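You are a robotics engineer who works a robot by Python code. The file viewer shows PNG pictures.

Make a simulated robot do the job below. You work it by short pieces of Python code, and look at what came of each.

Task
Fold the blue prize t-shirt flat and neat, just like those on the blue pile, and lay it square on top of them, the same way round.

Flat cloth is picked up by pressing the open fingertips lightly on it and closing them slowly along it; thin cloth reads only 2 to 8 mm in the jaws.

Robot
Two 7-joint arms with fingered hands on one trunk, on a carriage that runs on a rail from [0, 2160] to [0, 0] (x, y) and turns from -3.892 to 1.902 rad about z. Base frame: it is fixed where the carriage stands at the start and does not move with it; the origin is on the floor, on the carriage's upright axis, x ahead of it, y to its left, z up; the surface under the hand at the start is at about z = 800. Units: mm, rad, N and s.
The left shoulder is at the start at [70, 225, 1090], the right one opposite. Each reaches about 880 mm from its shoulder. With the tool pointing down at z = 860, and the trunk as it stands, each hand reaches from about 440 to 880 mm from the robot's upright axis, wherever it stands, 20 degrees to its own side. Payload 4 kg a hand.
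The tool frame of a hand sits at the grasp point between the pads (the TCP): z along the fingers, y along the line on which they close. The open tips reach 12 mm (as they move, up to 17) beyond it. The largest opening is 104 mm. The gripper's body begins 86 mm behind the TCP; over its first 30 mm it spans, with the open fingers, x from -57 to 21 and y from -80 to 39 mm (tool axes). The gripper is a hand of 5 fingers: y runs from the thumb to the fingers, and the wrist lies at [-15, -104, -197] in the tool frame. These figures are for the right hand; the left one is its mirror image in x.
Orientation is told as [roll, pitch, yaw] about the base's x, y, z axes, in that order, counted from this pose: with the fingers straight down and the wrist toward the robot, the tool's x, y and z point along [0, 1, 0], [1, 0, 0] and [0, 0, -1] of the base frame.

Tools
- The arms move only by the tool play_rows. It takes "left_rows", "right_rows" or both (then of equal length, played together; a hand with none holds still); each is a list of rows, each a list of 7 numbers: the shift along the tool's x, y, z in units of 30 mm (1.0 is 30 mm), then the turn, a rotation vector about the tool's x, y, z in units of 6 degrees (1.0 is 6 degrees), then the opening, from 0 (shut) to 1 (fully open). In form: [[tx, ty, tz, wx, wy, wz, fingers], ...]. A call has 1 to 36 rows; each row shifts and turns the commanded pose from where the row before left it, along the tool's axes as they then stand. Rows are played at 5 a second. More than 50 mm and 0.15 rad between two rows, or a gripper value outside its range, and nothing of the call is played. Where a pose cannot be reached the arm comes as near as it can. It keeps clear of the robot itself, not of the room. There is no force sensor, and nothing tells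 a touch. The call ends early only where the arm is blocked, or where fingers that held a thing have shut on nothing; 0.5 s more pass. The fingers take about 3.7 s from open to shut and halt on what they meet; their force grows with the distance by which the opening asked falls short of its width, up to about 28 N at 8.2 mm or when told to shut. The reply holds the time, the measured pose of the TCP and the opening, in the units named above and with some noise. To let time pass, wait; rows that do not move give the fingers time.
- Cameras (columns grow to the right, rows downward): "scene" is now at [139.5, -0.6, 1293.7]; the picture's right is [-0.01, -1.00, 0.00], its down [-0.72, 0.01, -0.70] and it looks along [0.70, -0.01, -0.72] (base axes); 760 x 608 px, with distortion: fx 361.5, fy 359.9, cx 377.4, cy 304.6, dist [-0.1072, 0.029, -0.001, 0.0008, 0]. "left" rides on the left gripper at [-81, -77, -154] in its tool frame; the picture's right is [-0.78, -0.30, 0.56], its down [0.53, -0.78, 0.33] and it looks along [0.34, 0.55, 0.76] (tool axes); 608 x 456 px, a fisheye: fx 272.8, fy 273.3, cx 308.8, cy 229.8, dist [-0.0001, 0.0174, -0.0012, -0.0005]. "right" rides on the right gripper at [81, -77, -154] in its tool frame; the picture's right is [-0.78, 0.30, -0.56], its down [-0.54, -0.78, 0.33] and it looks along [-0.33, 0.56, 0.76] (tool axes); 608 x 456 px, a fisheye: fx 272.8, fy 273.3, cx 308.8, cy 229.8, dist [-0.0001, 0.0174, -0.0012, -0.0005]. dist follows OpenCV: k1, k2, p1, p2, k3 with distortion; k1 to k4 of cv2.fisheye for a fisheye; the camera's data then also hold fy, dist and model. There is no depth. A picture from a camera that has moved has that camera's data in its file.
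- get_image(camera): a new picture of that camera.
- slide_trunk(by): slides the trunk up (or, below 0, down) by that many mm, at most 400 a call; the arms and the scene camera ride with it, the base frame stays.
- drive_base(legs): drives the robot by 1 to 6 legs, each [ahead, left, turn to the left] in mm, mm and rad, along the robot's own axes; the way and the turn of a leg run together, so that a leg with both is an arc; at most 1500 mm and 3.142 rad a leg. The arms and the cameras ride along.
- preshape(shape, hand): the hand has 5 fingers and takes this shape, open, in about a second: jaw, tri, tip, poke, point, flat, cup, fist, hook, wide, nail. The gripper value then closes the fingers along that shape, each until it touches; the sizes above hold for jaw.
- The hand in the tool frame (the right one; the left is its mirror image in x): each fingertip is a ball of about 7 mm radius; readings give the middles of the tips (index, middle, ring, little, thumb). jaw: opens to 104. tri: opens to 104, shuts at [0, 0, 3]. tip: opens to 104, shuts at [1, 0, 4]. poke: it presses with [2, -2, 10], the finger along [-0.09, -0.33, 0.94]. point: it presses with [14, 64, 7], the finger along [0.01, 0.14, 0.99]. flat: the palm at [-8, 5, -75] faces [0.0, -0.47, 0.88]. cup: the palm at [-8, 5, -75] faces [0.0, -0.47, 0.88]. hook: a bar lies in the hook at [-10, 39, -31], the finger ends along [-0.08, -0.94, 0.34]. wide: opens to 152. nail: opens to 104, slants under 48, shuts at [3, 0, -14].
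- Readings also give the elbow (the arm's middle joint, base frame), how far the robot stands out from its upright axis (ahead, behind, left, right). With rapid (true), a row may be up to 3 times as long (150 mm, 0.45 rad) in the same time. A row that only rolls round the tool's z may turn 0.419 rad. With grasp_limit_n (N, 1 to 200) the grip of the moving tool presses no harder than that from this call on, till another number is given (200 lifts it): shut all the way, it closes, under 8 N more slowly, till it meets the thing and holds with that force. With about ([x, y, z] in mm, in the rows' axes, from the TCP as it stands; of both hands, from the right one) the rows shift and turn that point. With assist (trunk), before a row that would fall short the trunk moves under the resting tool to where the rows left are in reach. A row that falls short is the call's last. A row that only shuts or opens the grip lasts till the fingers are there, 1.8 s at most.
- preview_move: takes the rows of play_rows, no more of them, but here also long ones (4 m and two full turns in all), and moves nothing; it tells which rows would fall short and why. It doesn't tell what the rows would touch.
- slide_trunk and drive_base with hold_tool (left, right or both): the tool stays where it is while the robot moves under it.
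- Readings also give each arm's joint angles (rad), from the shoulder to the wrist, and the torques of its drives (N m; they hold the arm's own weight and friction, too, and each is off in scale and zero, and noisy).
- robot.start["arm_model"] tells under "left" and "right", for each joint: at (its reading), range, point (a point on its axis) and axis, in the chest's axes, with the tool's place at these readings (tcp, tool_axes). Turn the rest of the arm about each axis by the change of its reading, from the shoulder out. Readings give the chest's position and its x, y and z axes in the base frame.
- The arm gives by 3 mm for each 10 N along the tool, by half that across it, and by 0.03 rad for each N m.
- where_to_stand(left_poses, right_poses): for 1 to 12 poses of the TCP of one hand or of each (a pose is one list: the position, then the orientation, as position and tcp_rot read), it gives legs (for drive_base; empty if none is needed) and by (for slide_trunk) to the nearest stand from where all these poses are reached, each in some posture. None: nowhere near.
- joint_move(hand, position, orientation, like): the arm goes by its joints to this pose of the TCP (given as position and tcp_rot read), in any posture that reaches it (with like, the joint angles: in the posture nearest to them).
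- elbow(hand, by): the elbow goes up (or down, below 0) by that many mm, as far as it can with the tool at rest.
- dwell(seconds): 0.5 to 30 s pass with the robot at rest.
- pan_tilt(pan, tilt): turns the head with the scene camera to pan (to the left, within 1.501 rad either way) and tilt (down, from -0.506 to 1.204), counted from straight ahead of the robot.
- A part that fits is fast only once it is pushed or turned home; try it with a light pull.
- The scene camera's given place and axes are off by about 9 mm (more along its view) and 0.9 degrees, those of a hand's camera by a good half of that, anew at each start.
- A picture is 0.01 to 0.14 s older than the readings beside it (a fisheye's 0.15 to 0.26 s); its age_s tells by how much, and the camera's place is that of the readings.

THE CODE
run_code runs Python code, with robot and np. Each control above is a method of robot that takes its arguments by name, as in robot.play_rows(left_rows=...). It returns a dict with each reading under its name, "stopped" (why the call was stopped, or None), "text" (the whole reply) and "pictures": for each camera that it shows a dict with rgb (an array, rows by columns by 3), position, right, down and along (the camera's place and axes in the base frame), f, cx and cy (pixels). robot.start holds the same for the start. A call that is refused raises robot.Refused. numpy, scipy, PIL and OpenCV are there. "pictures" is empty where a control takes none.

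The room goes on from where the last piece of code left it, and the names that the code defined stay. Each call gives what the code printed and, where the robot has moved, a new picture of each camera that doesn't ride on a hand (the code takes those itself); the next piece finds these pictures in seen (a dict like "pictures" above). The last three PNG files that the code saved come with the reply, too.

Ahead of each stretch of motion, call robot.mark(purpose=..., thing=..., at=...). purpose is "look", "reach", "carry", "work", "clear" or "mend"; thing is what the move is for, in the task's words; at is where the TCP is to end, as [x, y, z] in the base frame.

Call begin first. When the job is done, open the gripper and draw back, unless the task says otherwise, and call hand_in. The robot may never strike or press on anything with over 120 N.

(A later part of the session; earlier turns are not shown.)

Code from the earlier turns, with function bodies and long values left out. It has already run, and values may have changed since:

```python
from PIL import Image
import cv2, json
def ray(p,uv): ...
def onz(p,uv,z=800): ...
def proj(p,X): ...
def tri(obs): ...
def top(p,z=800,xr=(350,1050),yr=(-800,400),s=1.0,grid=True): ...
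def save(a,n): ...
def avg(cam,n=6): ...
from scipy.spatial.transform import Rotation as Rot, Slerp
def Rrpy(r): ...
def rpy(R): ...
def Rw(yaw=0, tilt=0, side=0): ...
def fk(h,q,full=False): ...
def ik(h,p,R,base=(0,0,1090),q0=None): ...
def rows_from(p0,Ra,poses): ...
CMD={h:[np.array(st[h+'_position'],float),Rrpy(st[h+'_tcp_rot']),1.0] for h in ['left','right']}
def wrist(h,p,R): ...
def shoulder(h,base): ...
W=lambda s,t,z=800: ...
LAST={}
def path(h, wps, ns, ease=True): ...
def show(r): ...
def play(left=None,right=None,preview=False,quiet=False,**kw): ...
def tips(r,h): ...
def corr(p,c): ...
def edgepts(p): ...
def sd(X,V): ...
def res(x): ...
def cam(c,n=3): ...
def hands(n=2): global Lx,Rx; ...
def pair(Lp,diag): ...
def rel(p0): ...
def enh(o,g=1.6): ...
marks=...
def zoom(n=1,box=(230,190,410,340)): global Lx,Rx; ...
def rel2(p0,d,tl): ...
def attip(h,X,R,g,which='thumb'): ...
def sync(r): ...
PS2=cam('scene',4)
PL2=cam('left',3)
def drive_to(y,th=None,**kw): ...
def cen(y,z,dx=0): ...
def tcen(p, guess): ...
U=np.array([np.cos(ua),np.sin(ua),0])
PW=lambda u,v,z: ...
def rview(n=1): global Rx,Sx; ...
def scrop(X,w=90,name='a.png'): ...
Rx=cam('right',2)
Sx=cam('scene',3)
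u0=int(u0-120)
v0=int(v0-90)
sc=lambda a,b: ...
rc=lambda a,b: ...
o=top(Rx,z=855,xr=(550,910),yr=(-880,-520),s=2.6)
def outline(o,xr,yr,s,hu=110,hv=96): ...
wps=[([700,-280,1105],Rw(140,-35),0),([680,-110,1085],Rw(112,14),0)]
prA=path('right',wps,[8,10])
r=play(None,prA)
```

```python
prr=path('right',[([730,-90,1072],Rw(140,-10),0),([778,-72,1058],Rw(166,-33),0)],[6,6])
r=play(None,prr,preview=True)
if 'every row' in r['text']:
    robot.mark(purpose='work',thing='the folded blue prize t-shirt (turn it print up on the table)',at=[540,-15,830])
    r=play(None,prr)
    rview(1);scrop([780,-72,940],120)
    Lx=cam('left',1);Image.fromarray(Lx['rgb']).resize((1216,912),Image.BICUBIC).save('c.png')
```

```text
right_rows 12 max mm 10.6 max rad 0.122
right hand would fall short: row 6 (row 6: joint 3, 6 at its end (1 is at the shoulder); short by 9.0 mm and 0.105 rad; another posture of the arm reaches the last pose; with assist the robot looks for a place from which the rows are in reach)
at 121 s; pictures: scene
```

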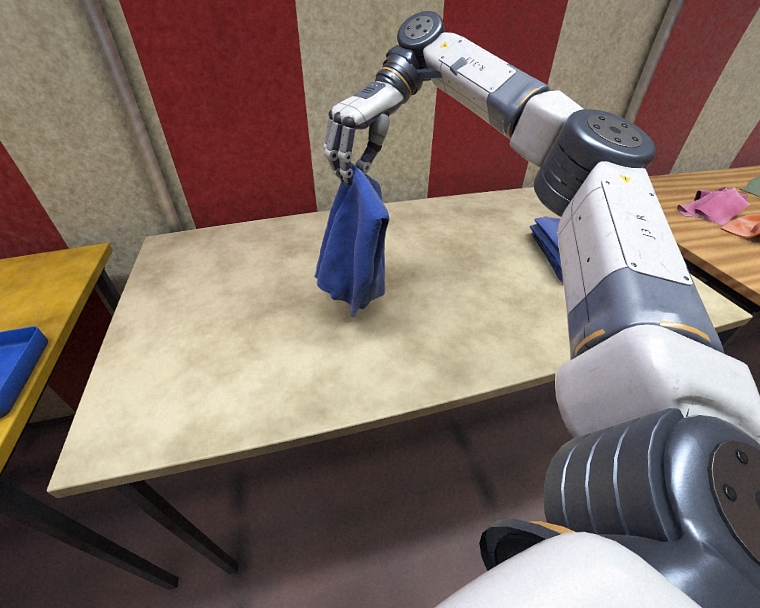

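```python
def chk(poses,h='right'):
    r=robot.preview_move(**{h+'_rows':rows_from(*CMD[h][:2],poses)});return r['text'].split('\n')[0]
for mid,tl,x in [((128,-15),-36,780),((128,-20),-40,790),((130,-25),-44,800)]:
    prr=path('right',[([715,-95,1070],Rw(*mid),0),([x,-72,1056],Rw(166,tl),0)],[6,7])
    lay=[(np.array([x-60,-58,995]),Rw(166,tl-2),0),(np.array([x-130,-42,925]),Rw(166,tl-7),0),(np.array([x-235,-17,830]),Rw(166,-58),0)]
    t=chk(prr+lay);print(tl,t)
    if 'every' in t: break
```

```text
-36 every row is in reach
at 121 s; pictures: scene
```

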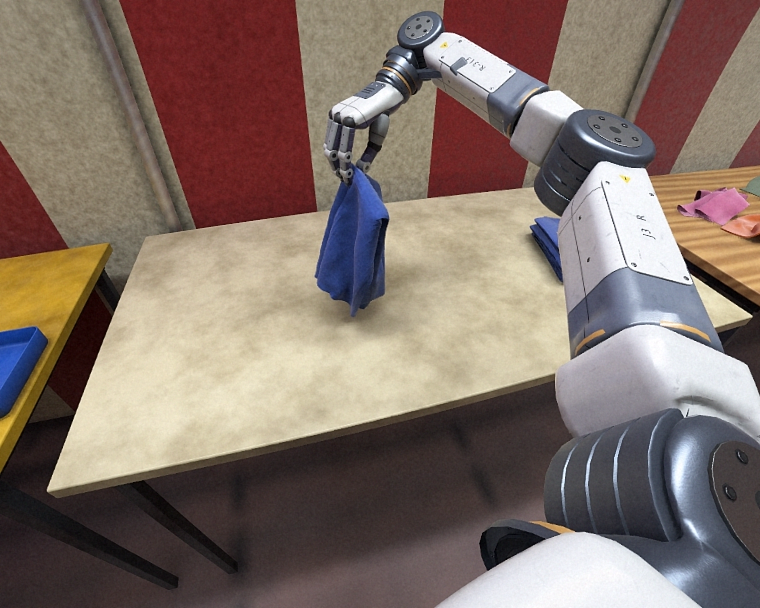

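```python
robot.mark(purpose='work',thing='the folded blue prize t-shirt (turn it print up on the table)',at=[545,-17,830])
r=play(None,prr)
rview(1);scrop([780,-72,940],120)
Lx=cam('left',1);Image.fromarray(Lx['rgb']).resize((1216,912),Image.BICUBIC).save('c.png')
```

```text
left [468.7 632.4 905.9] err [-0.1  0.2  0. ] rot [0. 0. 0.] open 24.1 q [0.986, 0.846, -0.606, 0.949, 2.117, -1.157, -1.435]
right [ 779.3  -70.4 1056. ] err [-0.7  1.6  0. ] rot [ 0.001 -0.004  0.004] open 2.3 q [2.012, 0.56, -1.944, 0.716, -1.218, 1.777, 0.813]
t 124.0 stopped None chest [0.2, -0.1, 1086.7] [1.2, -3.5, 0.456]
at 125 s; pictures: scene, b.png, a.png, c.png
```

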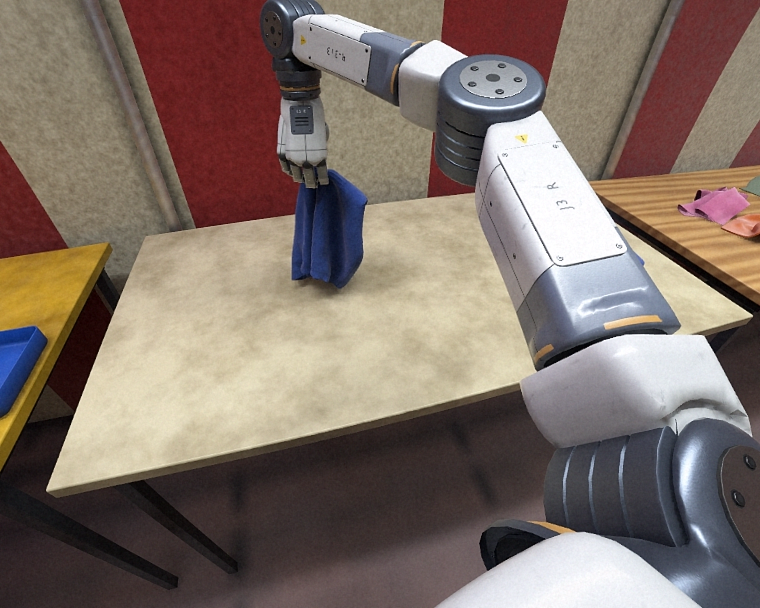

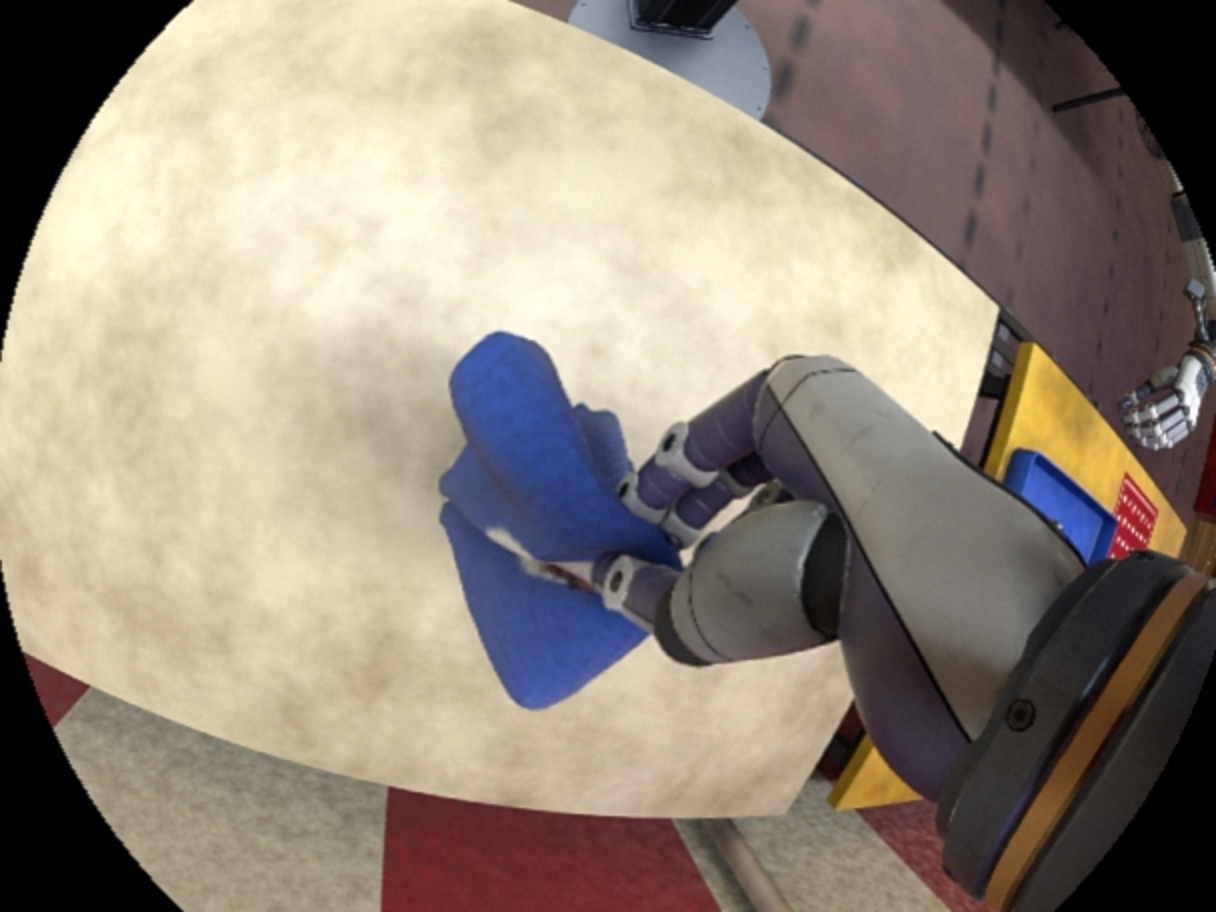

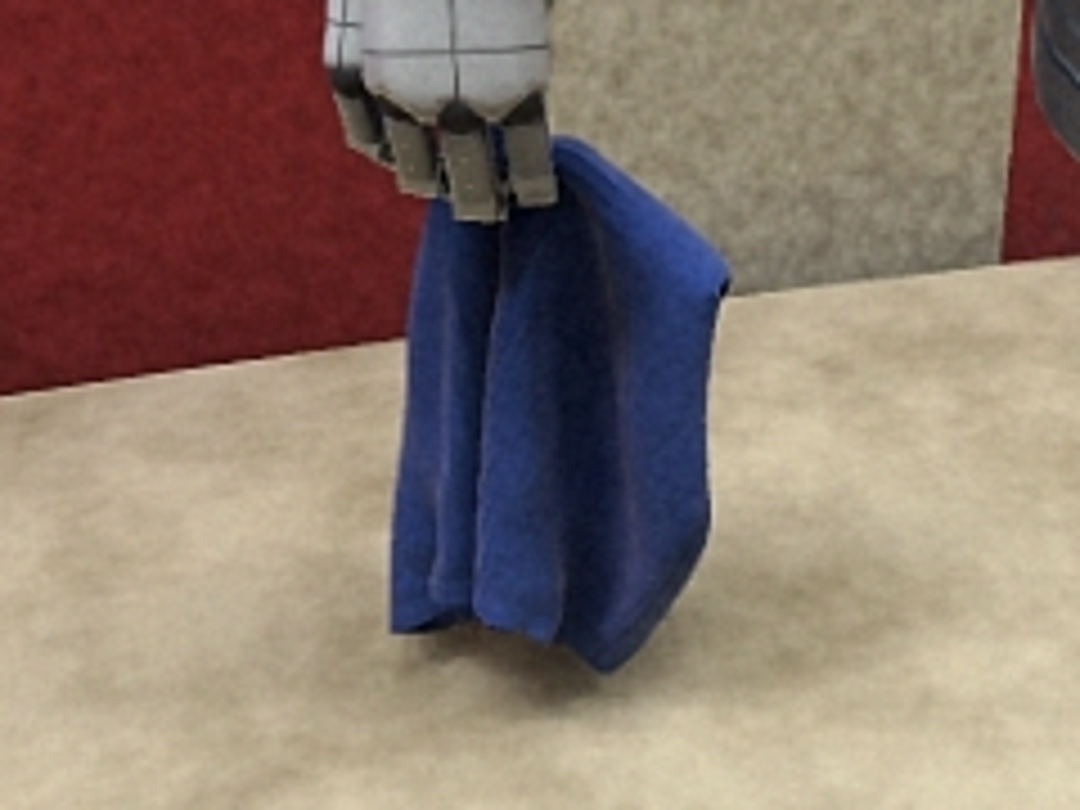

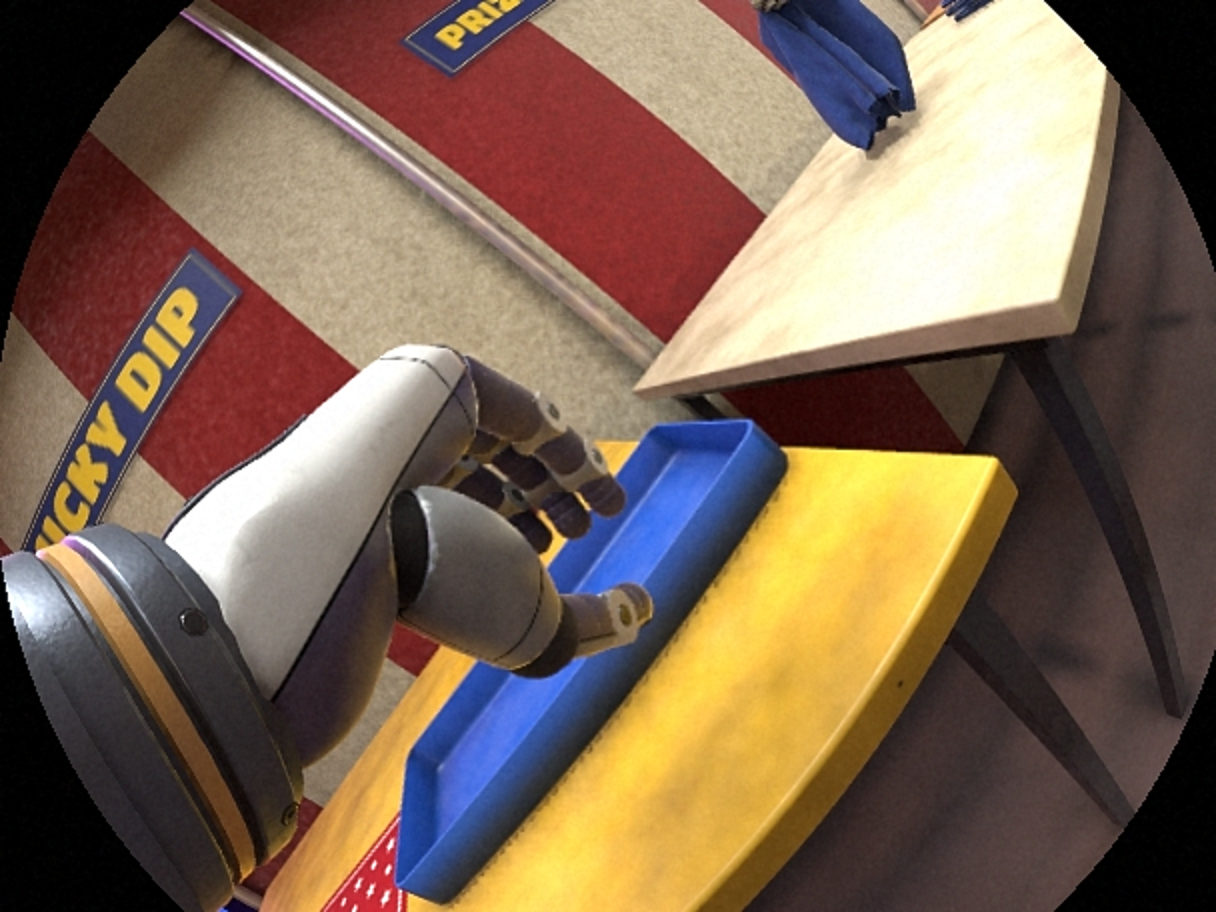

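```python
prr=path('right',[([722,-58,1005],Rw(166,-39),0),([648,-40,925],Rw(166,-45),0),([545,-14,834],Rw(166,-58),0)],[4,4,6])
r=play(None,prr,preview=True)
if 'every row' in r['text']:
    r=play(None,prr)
    rview(1);scrop([650,-40,820],110)
```

```text
right_rows 14 max mm 32.8 max rad 0.042
every row is in reach
left [468.8 632.1 905.9] err [ 0.  -0.1  0. ] rot [0. 0. 0.] open 24.1 q [0.986, 0.845, -0.606, 0.949, 2.117, -1.157, -1.435]
right [544.4 -12.5 834. ] err [-0.6  1.5 -0. ] rot [-0.     0.003 -0.002] open 2.3 q [1.908, 0.742, -2.168, 2.152, -1.89, 1.314, 2.143]
t 129.2 stopped None chest [0.2, -0.4, 1086.9] [1.2, -3.5, 0.456]
at 129 s; pictures: scene, b.png, a.png
```

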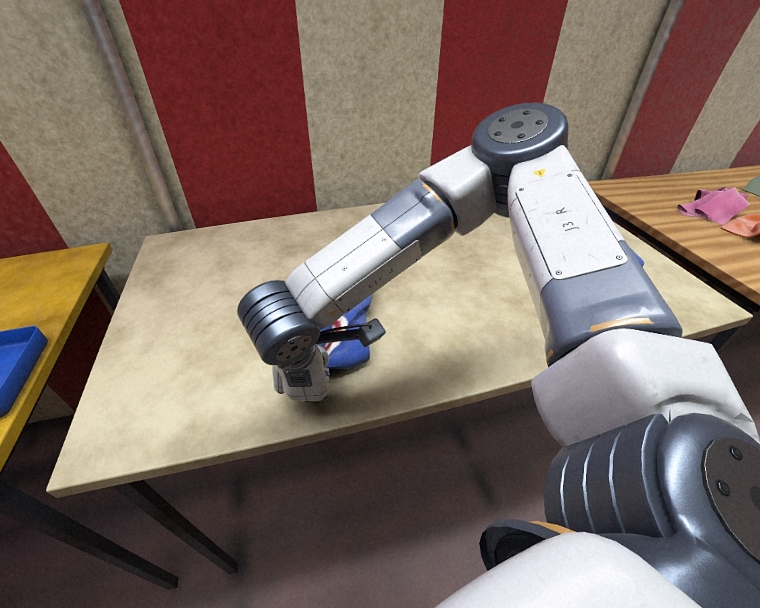

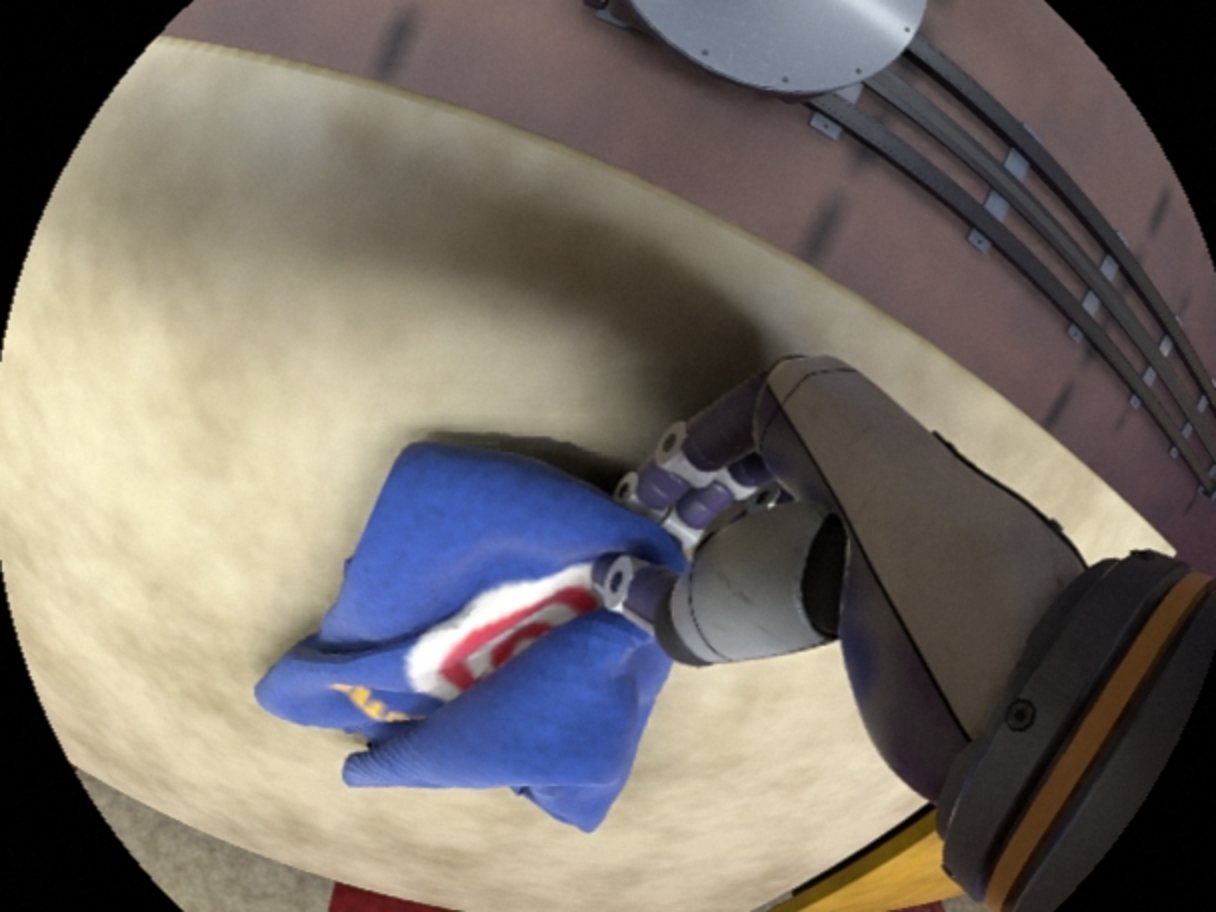

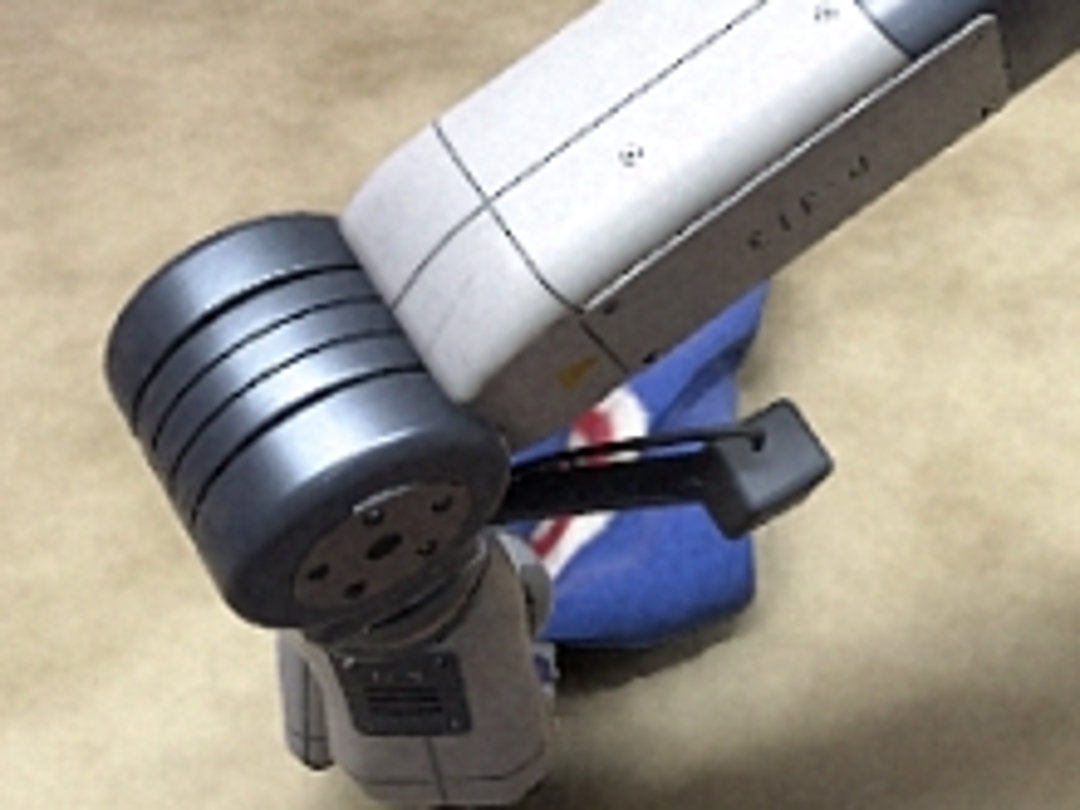

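```python
Rx=cam('right',4);Lx=cam('left',3)
xr=(490,820);yr=(-200,130)
save(np.clip(top(Rx,z=820,xr=xr,yr=yr,s=3)*1.25,0,255).astype(np.uint8),'a.png')
Image.fromarray(Lx['rgb']).crop((400,20,560,160)).resize((1120,980),Image.BICUBIC).save('b.png')
print(Rx['position'])
```

```text
[441.43166044 -68.7215362  980.62855462]
at 129 s; pictures: a.png, b.png
```

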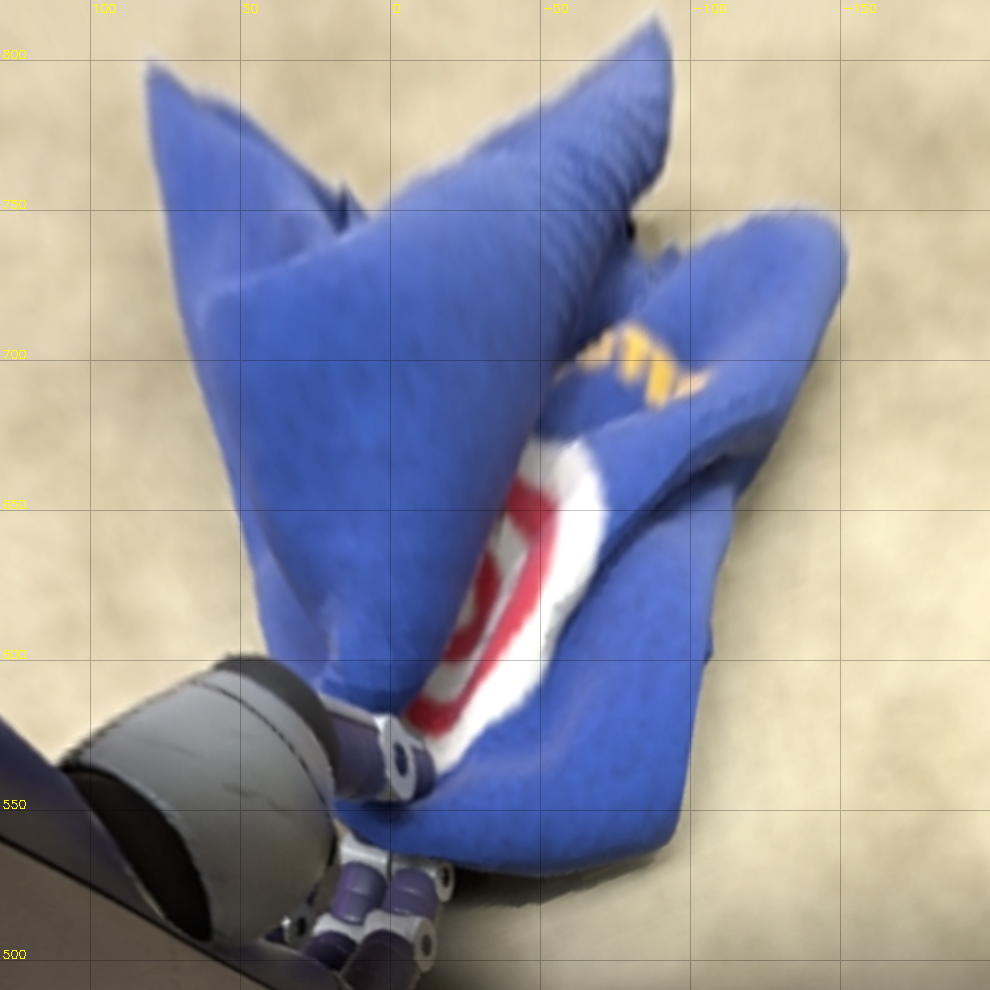

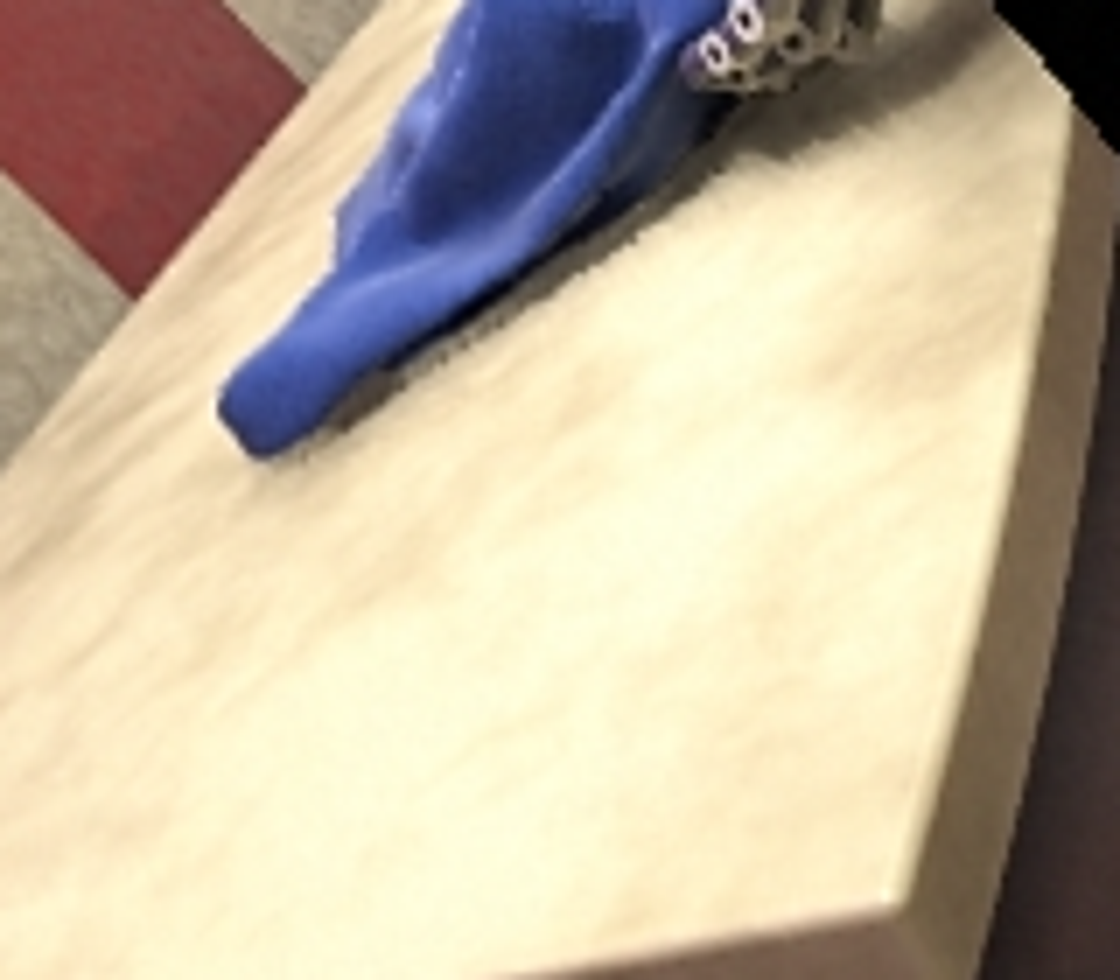

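```python
p0=CMD['right'][0].copy()
prr=path('right',[(p0-6*U+[0,0,4],Rw(166,-58),.22),(p0-48*U+[0,0,8],Rw(166,-56),.25),(p0-52*U+[0,-5,60],Rw(150,-40),.3),([500,0,935],Rw(110,-10),.4),([520,40,940],Rw(70,10),.45)],[3,3,3,7,6],ease=False)
r=play(None,prr,preview=True)
if 'every row' in r['text']:
    robot.mark(purpose='clear',thing='the folded blue prize t-shirt',at=[520,40,940])
    r=play(None,prr)
    rview(3);scrop([650,-40,820],110)
    save(np.hstack([np.clip(top(Rx,z=820,xr=xr,yr=yr,s=1.9)*1.25,0,255).astype(np.uint8),top(Sx,z=820,xr=xr,yr=yr,s=1.9)]),'c.png')
```

```text
right_rows 22 max mm 22.5 max rad 0.131
right hand would fall short: row 22 (row 22: joint 3, 7 at its end (1 is at the shoulder); short by 10.0 mm and 0.14 rad; another posture of the arm reaches the last pose; with assist the robot looks for a place from which the rows are in reach)
at 129 s; pictures: scene
```

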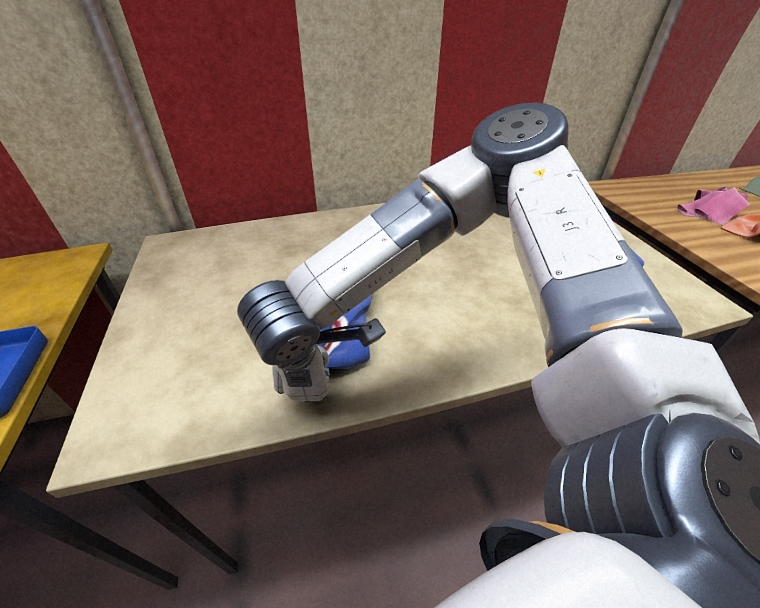

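```python
prr=path('right',[(p0-6*U+[0,0,4],Rw(166,-58),.22),(p0-48*U+[0,0,8],Rw(166,-56),.25),([500,15,890],Rw(152,-42),.38),([520,60,930],Rw(128,-20),.45)],[3,3,3,5],ease=False)
r=play(None,prr,preview=True)
if 'every row' in r['text']:
    robot.mark(purpose='clear',thing='the folded blue prize t-shirt',at=[520,60,930])
    r=play(None,prr)
    RB1=cam('right',2)
    robot.mark(purpose='reach',thing='the folded blue prize t-shirt (corners of the folded edge)',at=[560,-70,820])
    r=drive_to(LAST['r']['robot x, y, heading'][1],-0.2)
    r=robot.pan_tilt(pan=-0.1,tilt=0.85);sync(r)
    rview(3);scrop([650,-40,820],110);Lx=cam('left',2)
    save(np.hstack([np.clip(top(RB1,z=820,xr=xr,yr=yr,s=1.9)*1.25,0,255).astype(np.uint8),top(Sx,z=820,xr=xr,yr=yr,s=1.9)]),'c.png')
    Image.fromarray(Lx['rgb']).resize((1216,912),Image.BICUBIC).save('b.png')
```

```text
right_rows 14 max mm 21.0 max rad 0.115
every row is in reach
left [468.7 632.3 905.8] err [-0.1  0.1 -0.1] rot [0. 0. 0.] open 24.1 q [0.986, 0.846, -0.606, 0.949, 2.117, -1.157, -1.435]
right [519.4  61.1 929.9] err [-0.6  1.1 -0.1] rot [ 0.002 -0.002  0.001] open 45.8 q [1.906, 0.771, -1.827, 1.768, -1.119, 1.307, 2.278]
t 132.6 stopped None chest [0.2, -0.2, 1086.9] [1.2, -3.5, 0.456]
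left [756.8 217.4 905.8] err [0. 0. 0.] rot [0. 0. 0.] open 24.1 q [0.986, 0.846, -0.606, 0.949, 2.117, -1.157, -1.435]
right [ 449.7 -267.1  929.7] err [0. 0. 0.] rot [0. 0. 0.] open 45.8 q [1.906, 0.771, -1.827, 1.768, -1.119, 1.307, 2.276]
t 134.9 stopped None chest [0.2, 0.2, 1086.9] [1.7, -0.3, -0.201]
left [756.8 216.6 905.8] err [0. 0. 0.] rot [0. 0. 0.] open 24.1 q [0.986, 0.845, -0.606, 0.949, 2.117, -1.157, -1.435]
right [ 449.6 -267.7  929.7] err [0. 0. 0.] rot [0. 0. 0.] open 45.8 q [1.906, 0.771, -1.829, 1.768, -1.119, 1.307, 2.276]
t 136.3 stopped None chest [0.2, -0.2, 1086.9] [1.7, -0.4, -0.201]
at 136 s; pictures: scene, a.png, c.png, b.png
```

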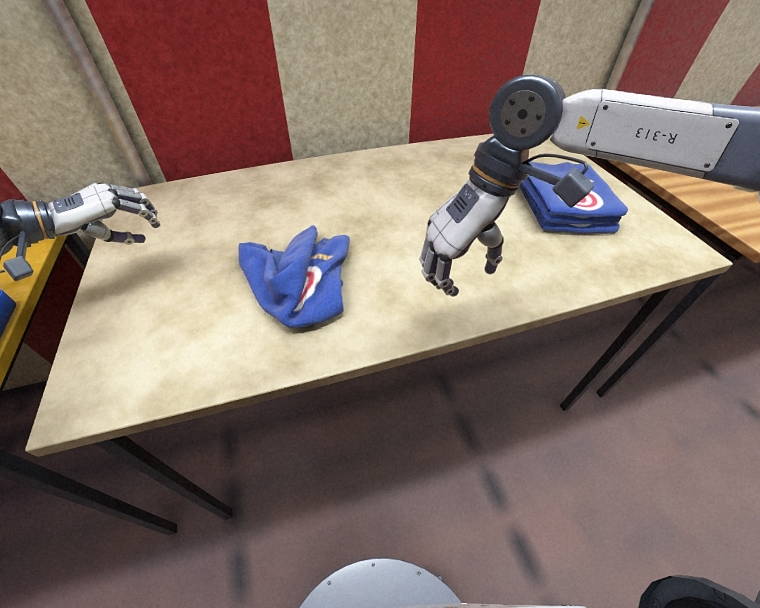

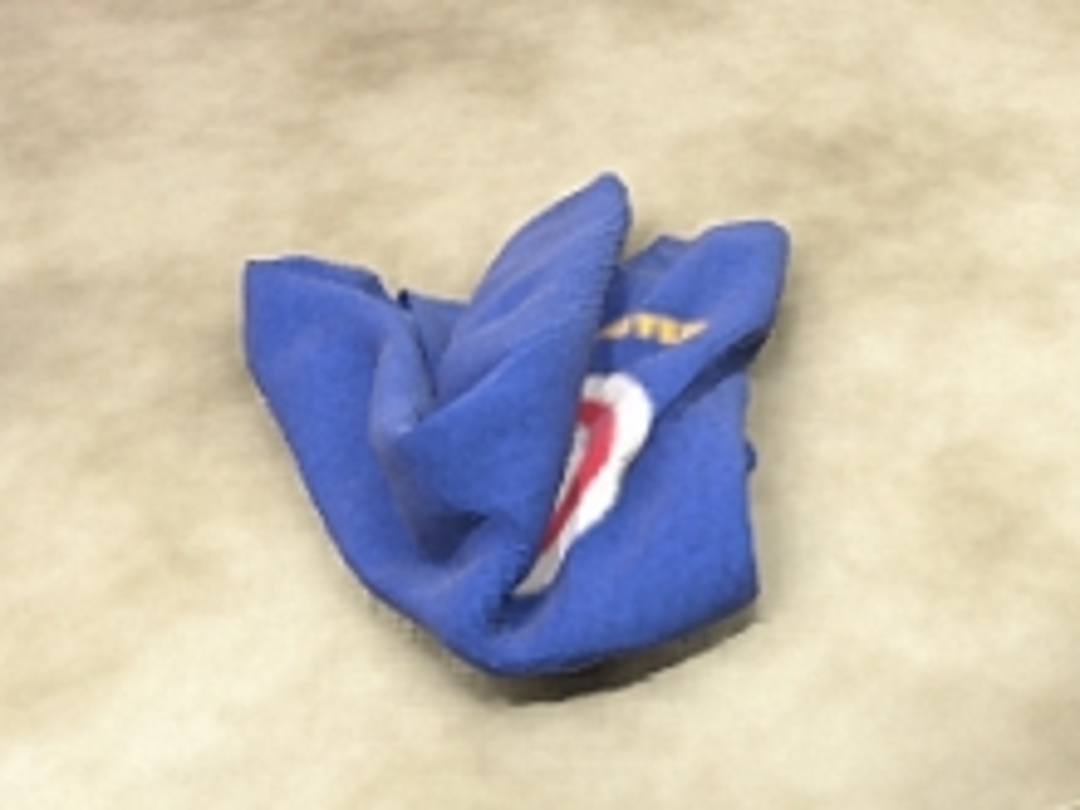

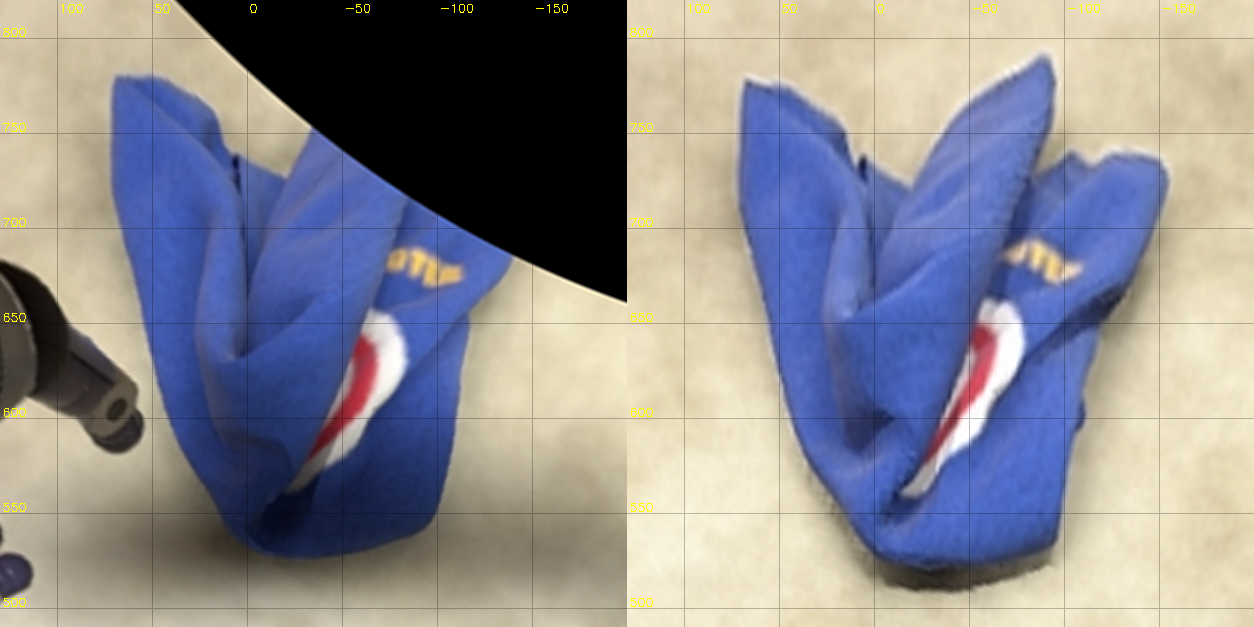

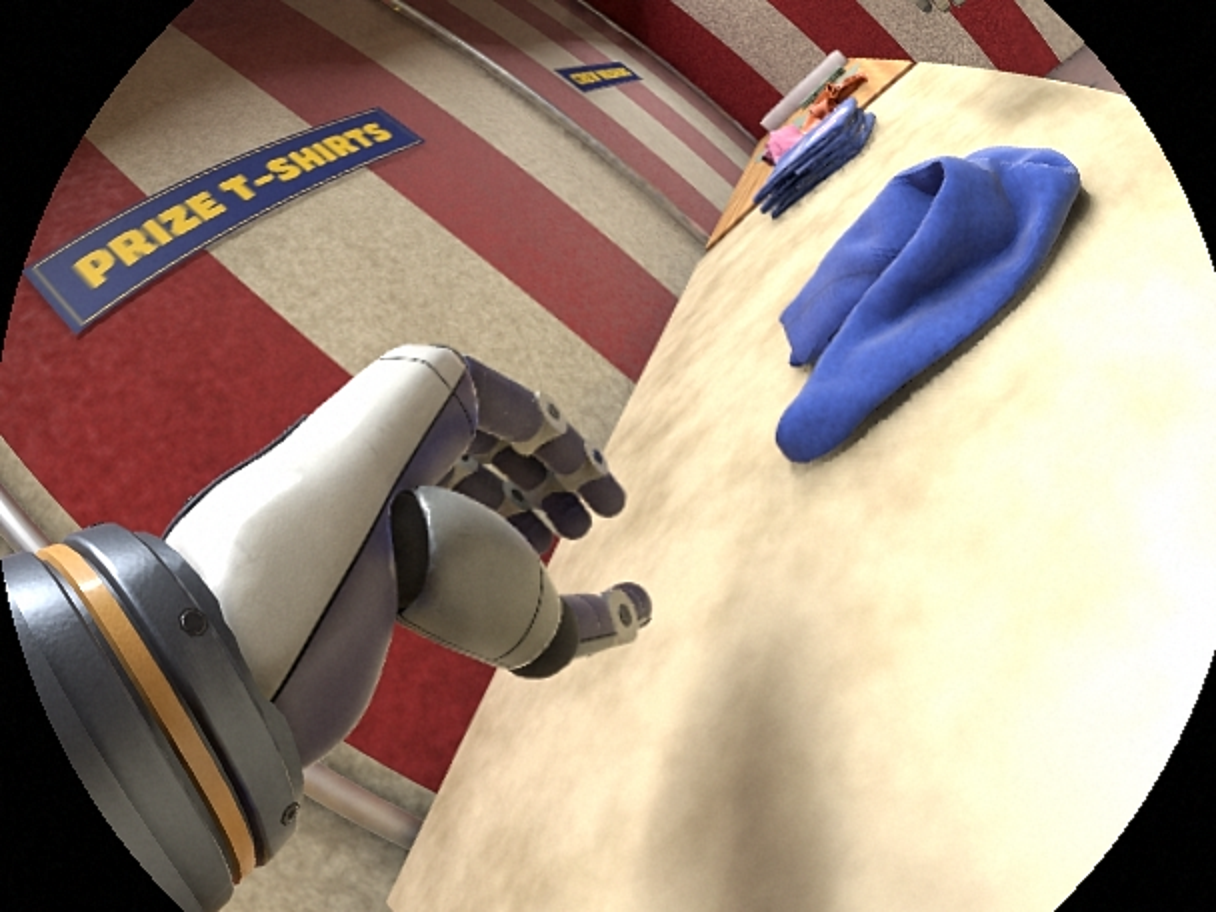

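```python
Lx=cam('left',6);Sx=cam('scene',8);Rx=cam('right',2)
def crop(p,box,k,g=.7,gain=1): 
    o=np.array(Image.fromarray(p['rgb']).crop(box).resize(((box[2]-box[0])*k,(box[3]-box[1])*k),Image.BICUBIC)).astype(np.float32)*gain
    return np.clip(o+(o-cv2.GaussianBlur(o,(0,0),k*2))*g,0,255).astype(np.uint8)
save(crop(Lx,(380,60,550,240),6,gain=1.15),'a.png');save(crop(Sx,(230,215,360,340),8,gain=1.15),'b.png')
save(np.clip(np.array(Image.fromarray(RB1['rgb']).resize((1216,912),Image.BICUBIC))*1.4,0,255).astype(np.uint8),'c.png')
print(Lx['position'],RB1['position'])
```

```text
[611.18316119 327.39149521 967.65916496] [ 469.66216114   -5.17404383 1098.35109672]
at 136 s; pictures: a.png, b.png, c.png
```

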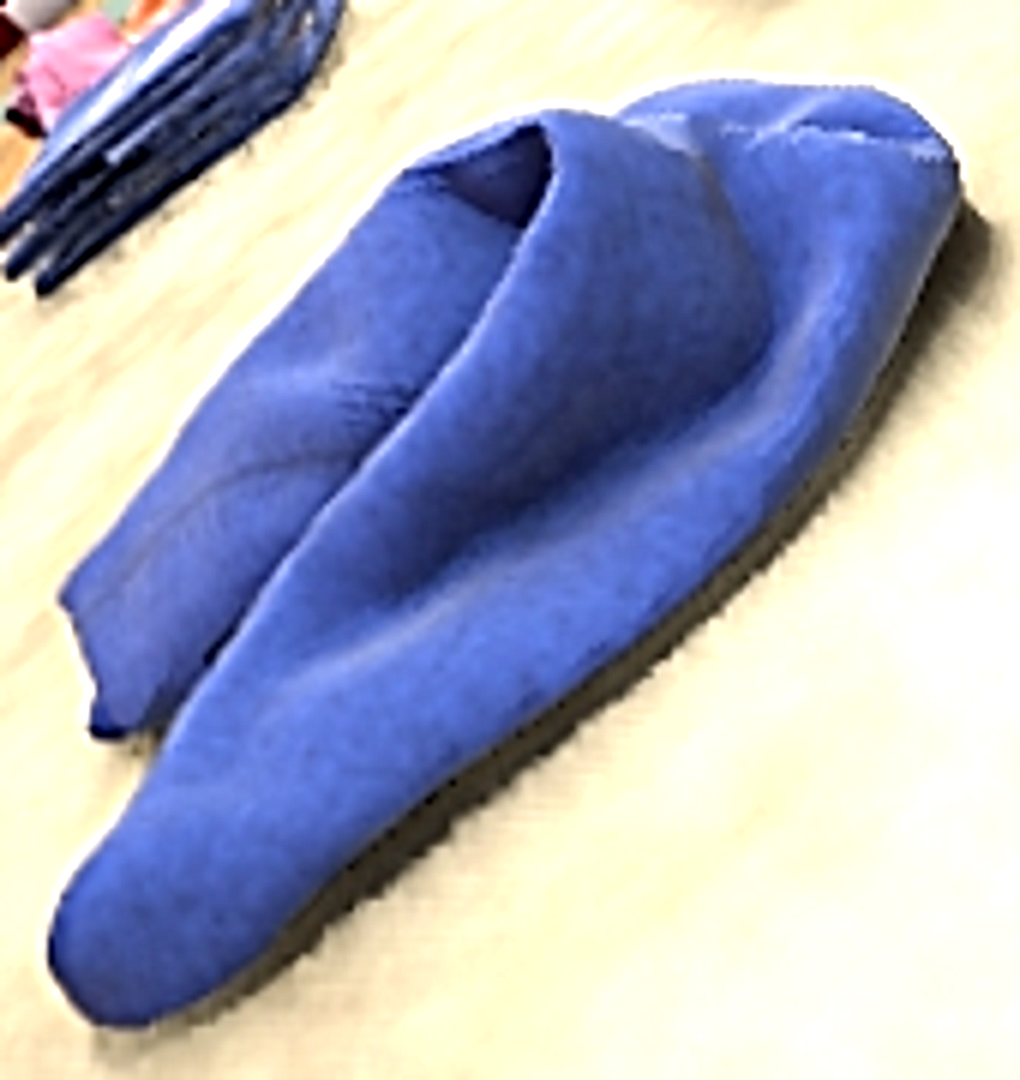

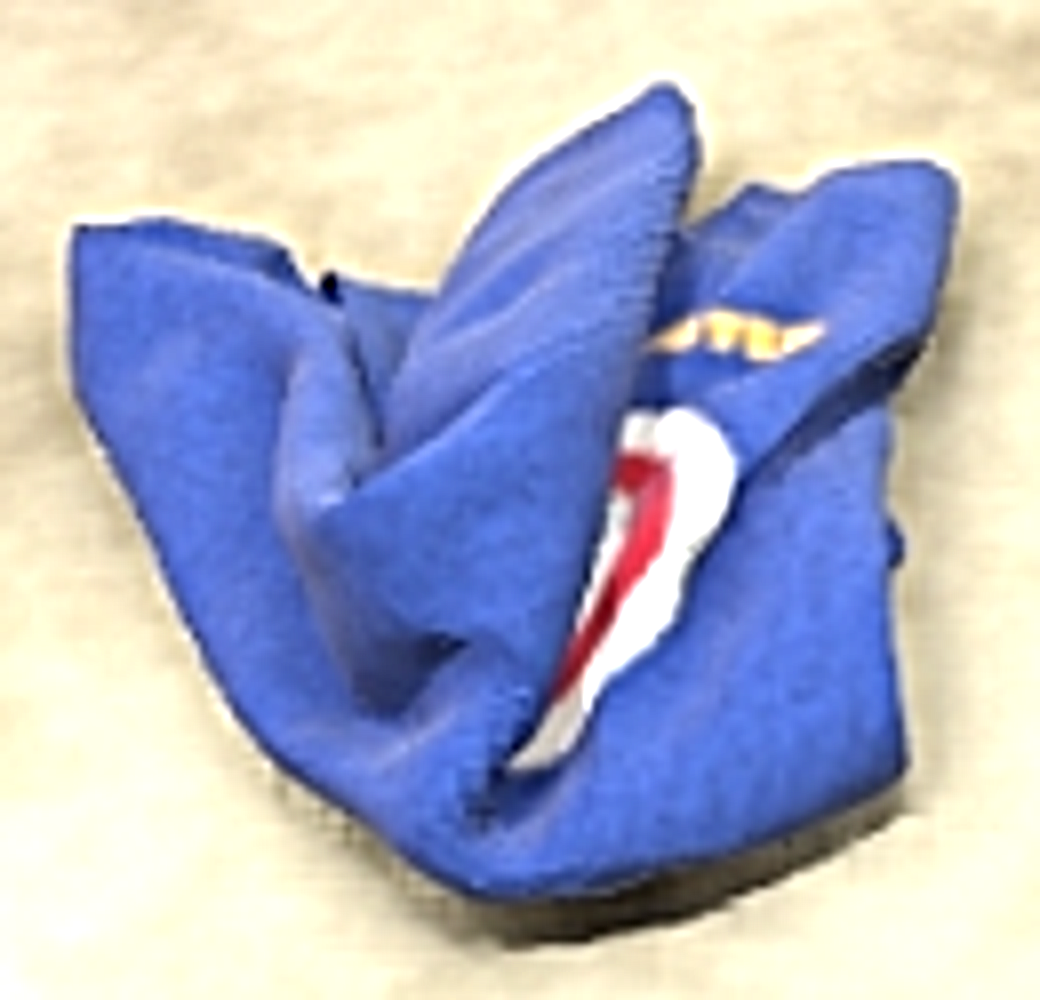

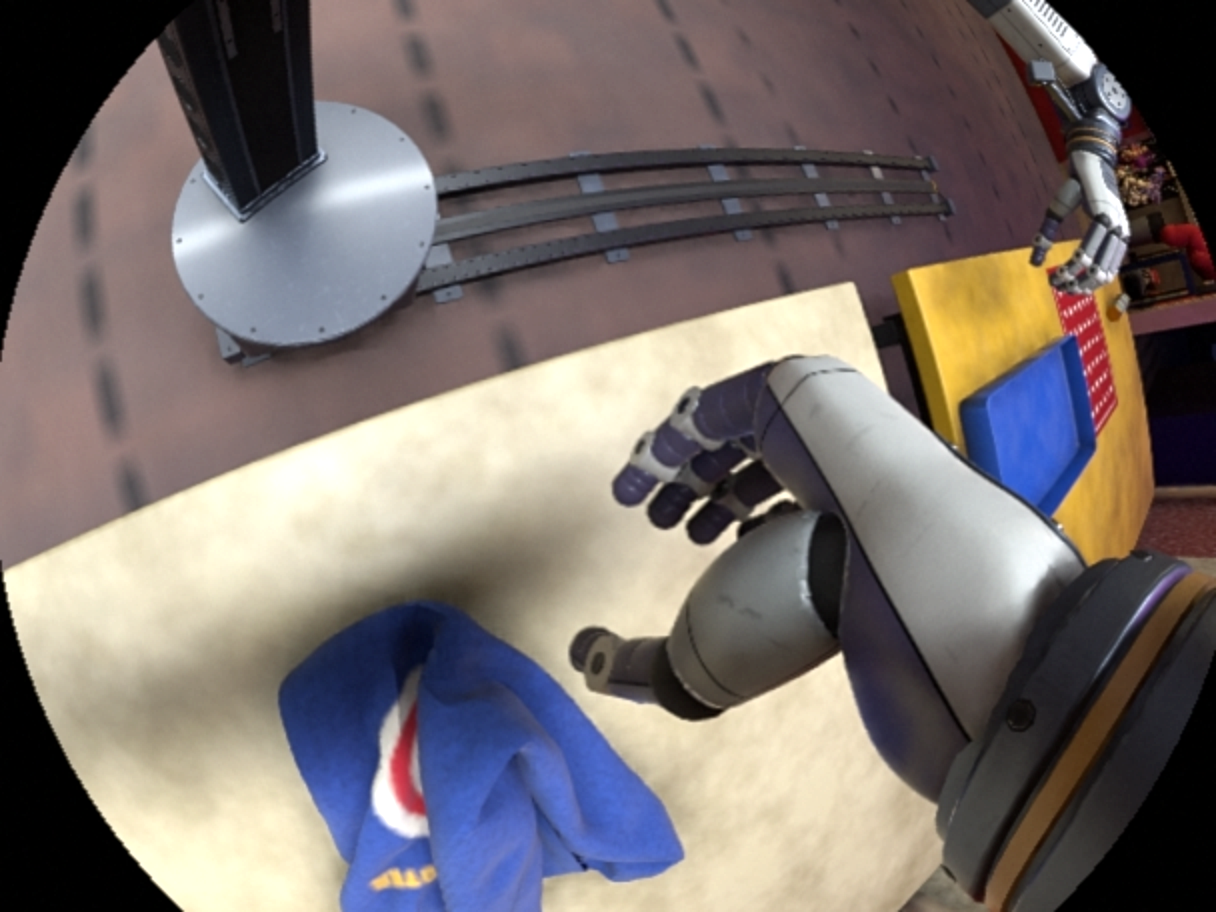

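```python
lc=lambda a,b:(380+a/6-.5,60+b/6-.5);sc=lambda a,b:(230+a/8-.5,215+b/8-.5);rc=lambda a,b:(a/2-.25,b/2-.25)
for n,o in [('BL apex',[(Lx,lc(540,122)),(Sx,sc(320,512)),(RB1,rc(520,752))]),
 ('grip kink',[(Lx,lc(950,165)),(Sx,sc(480,880)),(RB1,rc(425,604))]),
 ('BR',[(Sx,sc(905,770)),(RB1,rc(281,688))]),
 ('hemL',[(Lx,lc(90,1010)),(Sx,sc(76,232)),(RB1,rc(682,857))]),
 ('shoulderL',[(Lx,lc(62,600)),(Sx,sc(665,85))]),
 ('dimple',[(Lx,lc(765,330)),(Sx,sc(420,660)),(RB1,rc(480,700))]),
 ('ridge',[(Lx,lc(395,180)),(Sx,sc(500,380))])]:
    X,e=tri(o);print(n,X.round(),np.round(e,1))
```

```text
BL apex [594.   8. 877.] [1.2 5.  5.6]
grip kink [530.  -3. 820.] [3.8 1.4 2.7]
BR [548. -98. 805.] [0.9 0.9]
hemL [774.  68. 816.] [9.3 3.7 5.6]
shoulderL [772. -88. 831.] [1.1 1.1]
dimple [588.   2. 822.] [9.7 5.8 4.2]
ridge [623. -31. 875.] [1.6 1.6]
at 136 s; pictures: none, as the robot has not moved
```

```python
def base_now():
    r=LAST['r'];return (r['chest position'][1],r['robot x, y, heading'][2],r['chest position'][2])
def fkw(h,q):
    y,th,z=base_now();Rb=Rot.from_euler('z',th).as_matrix();p,R=fk(h,q);return Rb@p+[0,y,z],Rb@R
pr=np.array([535,-110,900.]);Rr=Rw(10,14,10)
q1,e=ik('right',pr,Rr,base_now(),[1.3,.6,-1.2,1.8,0.9,-1.3,.9]);print(q1.round(2),e)
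q0=np.array(LAST['r']['right_joint angles'])
for u in np.linspace(0,1,11):
    p,R=fkw('right',q0+(q1-q0)*u);print(round(u,1),p.round(),R[:,2].round(2))
```

```text
[ 1.17  0.59 -1.2   2.04  0.68 -1.2   1.06] 0.0009376418345186779
0.0 [ 450. -267.  929.] [ 0.01 -0.34 -0.94]
0.1 [ 457. -180.  936.] [ 0.09 -0.02 -1.  ]
0.2 [ 466. -107.  964.] [ 0.16  0.28 -0.94]
0.3 [ 482.  -56. 1002.] [ 0.24  0.52 -0.82]
0.4 [ 505.  -28. 1039.] [ 0.34  0.65 -0.68]
0.5 [ 534.  -22. 1063.] [ 0.45  0.69 -0.57]
0.6 [ 564.  -32. 1066.] [ 0.54  0.64 -0.54]
0.7 [ 585.  -51. 1046.] [ 0.59  0.55 -0.59]
0.8 [ 591.  -73. 1005.] [ 0.55  0.44 -0.71]
0.9 [574. -93. 953.] [ 0.42  0.33 -0.85]
1.0 [ 535. -110.  900.] [ 0.2   0.21 -0.96]
at 136 s; pictures: none, as the robot has not moved
```

```python
robot.mark(purpose='mend',thing='the folded blue prize t-shirt (right corner of the folded edge)',at=[552,-76,818])
r=robot.joint_move(hand='right',position=[float(v) for v in pr],orientation=[float(v) for v in rpy(Rr)],like=[float(v) for v in q1])
CMD['right']=[pr.copy(),Rr,CMD['right'][2]];LAST['r']=r;show(r)
RK=Rw(-78,-8,0)
pl=path('left',[([700,110,935],Rw(-80,14,6),.55),([645,-8,925],RK,.9)],[6,6]);prr=path('right',[([550,-80,868],Rr,.5)],[12])
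r=play(pl,prr,preview=True)
if 'every row' in r['text']:
    r=play(pl,prr)
    hands(3)
    xr=(500,820);yr=(-180,120)
    tp=np.vstack([tips(r,'left'),tips(r,'right')]);print(tp.round())
    save(np.hstack([marks(top(Lx,z=825,xr=xr,yr=yr,s=2),tp,xr,yr,2),marks(np.clip(top(Rx,z=815,xr=xr,yr=yr,s=2)*1.3,0,255).astype(np.uint8),tp,xr,yr,2)]),'c.png')
```

```text
left [756.9 216.7 906.1] err [0.1 0.1 0.3] rot [-0.    -0.    -0.001] open 24.1 q [0.986, 0.846, -0.607, 0.949, 2.119, -1.155, -1.436]
right [ 535.3 -110.   899.9] err [ 0.3  0.  -0.1] rot [-0.    -0.002 -0.002] open 45.8 q [1.173, 0.59, -1.201, 2.044, 0.675, -1.199, 1.061]
t 140.1 stopped None chest [0.2, -0.2, 1087.6] [1.7, -0.4, -0.201]
left_rows 12 max mm 25.2 max rad 0.076
right_rows 12 max mm 4.4 max rad 0.0
every row is in reach
left [644.6  -6.4 924.9] err [-0.4  1.6 -0.1] rot [ 0.002 -0.002 -0.002] open 94.8 q [1.407, 0.536, -1.136, 1.307, 1.552, -1.41, -0.442]
right [550.5 -80.6 867.9] err [ 0.5 -0.6 -0.1] rot [-0.    -0.002 -0.002] open 51.0 q [1.126, 0.494, -1.244, 1.957, 0.578, -1.173, 1.08]
t 143.8 stopped None chest [0.2, -0.1, 1086.8] [1.7, -0.4, -0.201]
[[ 650.  -58.  914.]
 [ 667.  -56.  913.]
 [ 683.  -52.  917.]
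 [ 698.  -53.  934.]
 [ 633.   48.  929.]
 [ 580.  -69.  872.]
 [ 585.  -85.  871.]
 [ 588. -102.  871.]
 [ 591. -119.  880.]
 [ 518.  -86.  857.]]
at 144 s; pictures: scene, a.png, b.png, c.png
```

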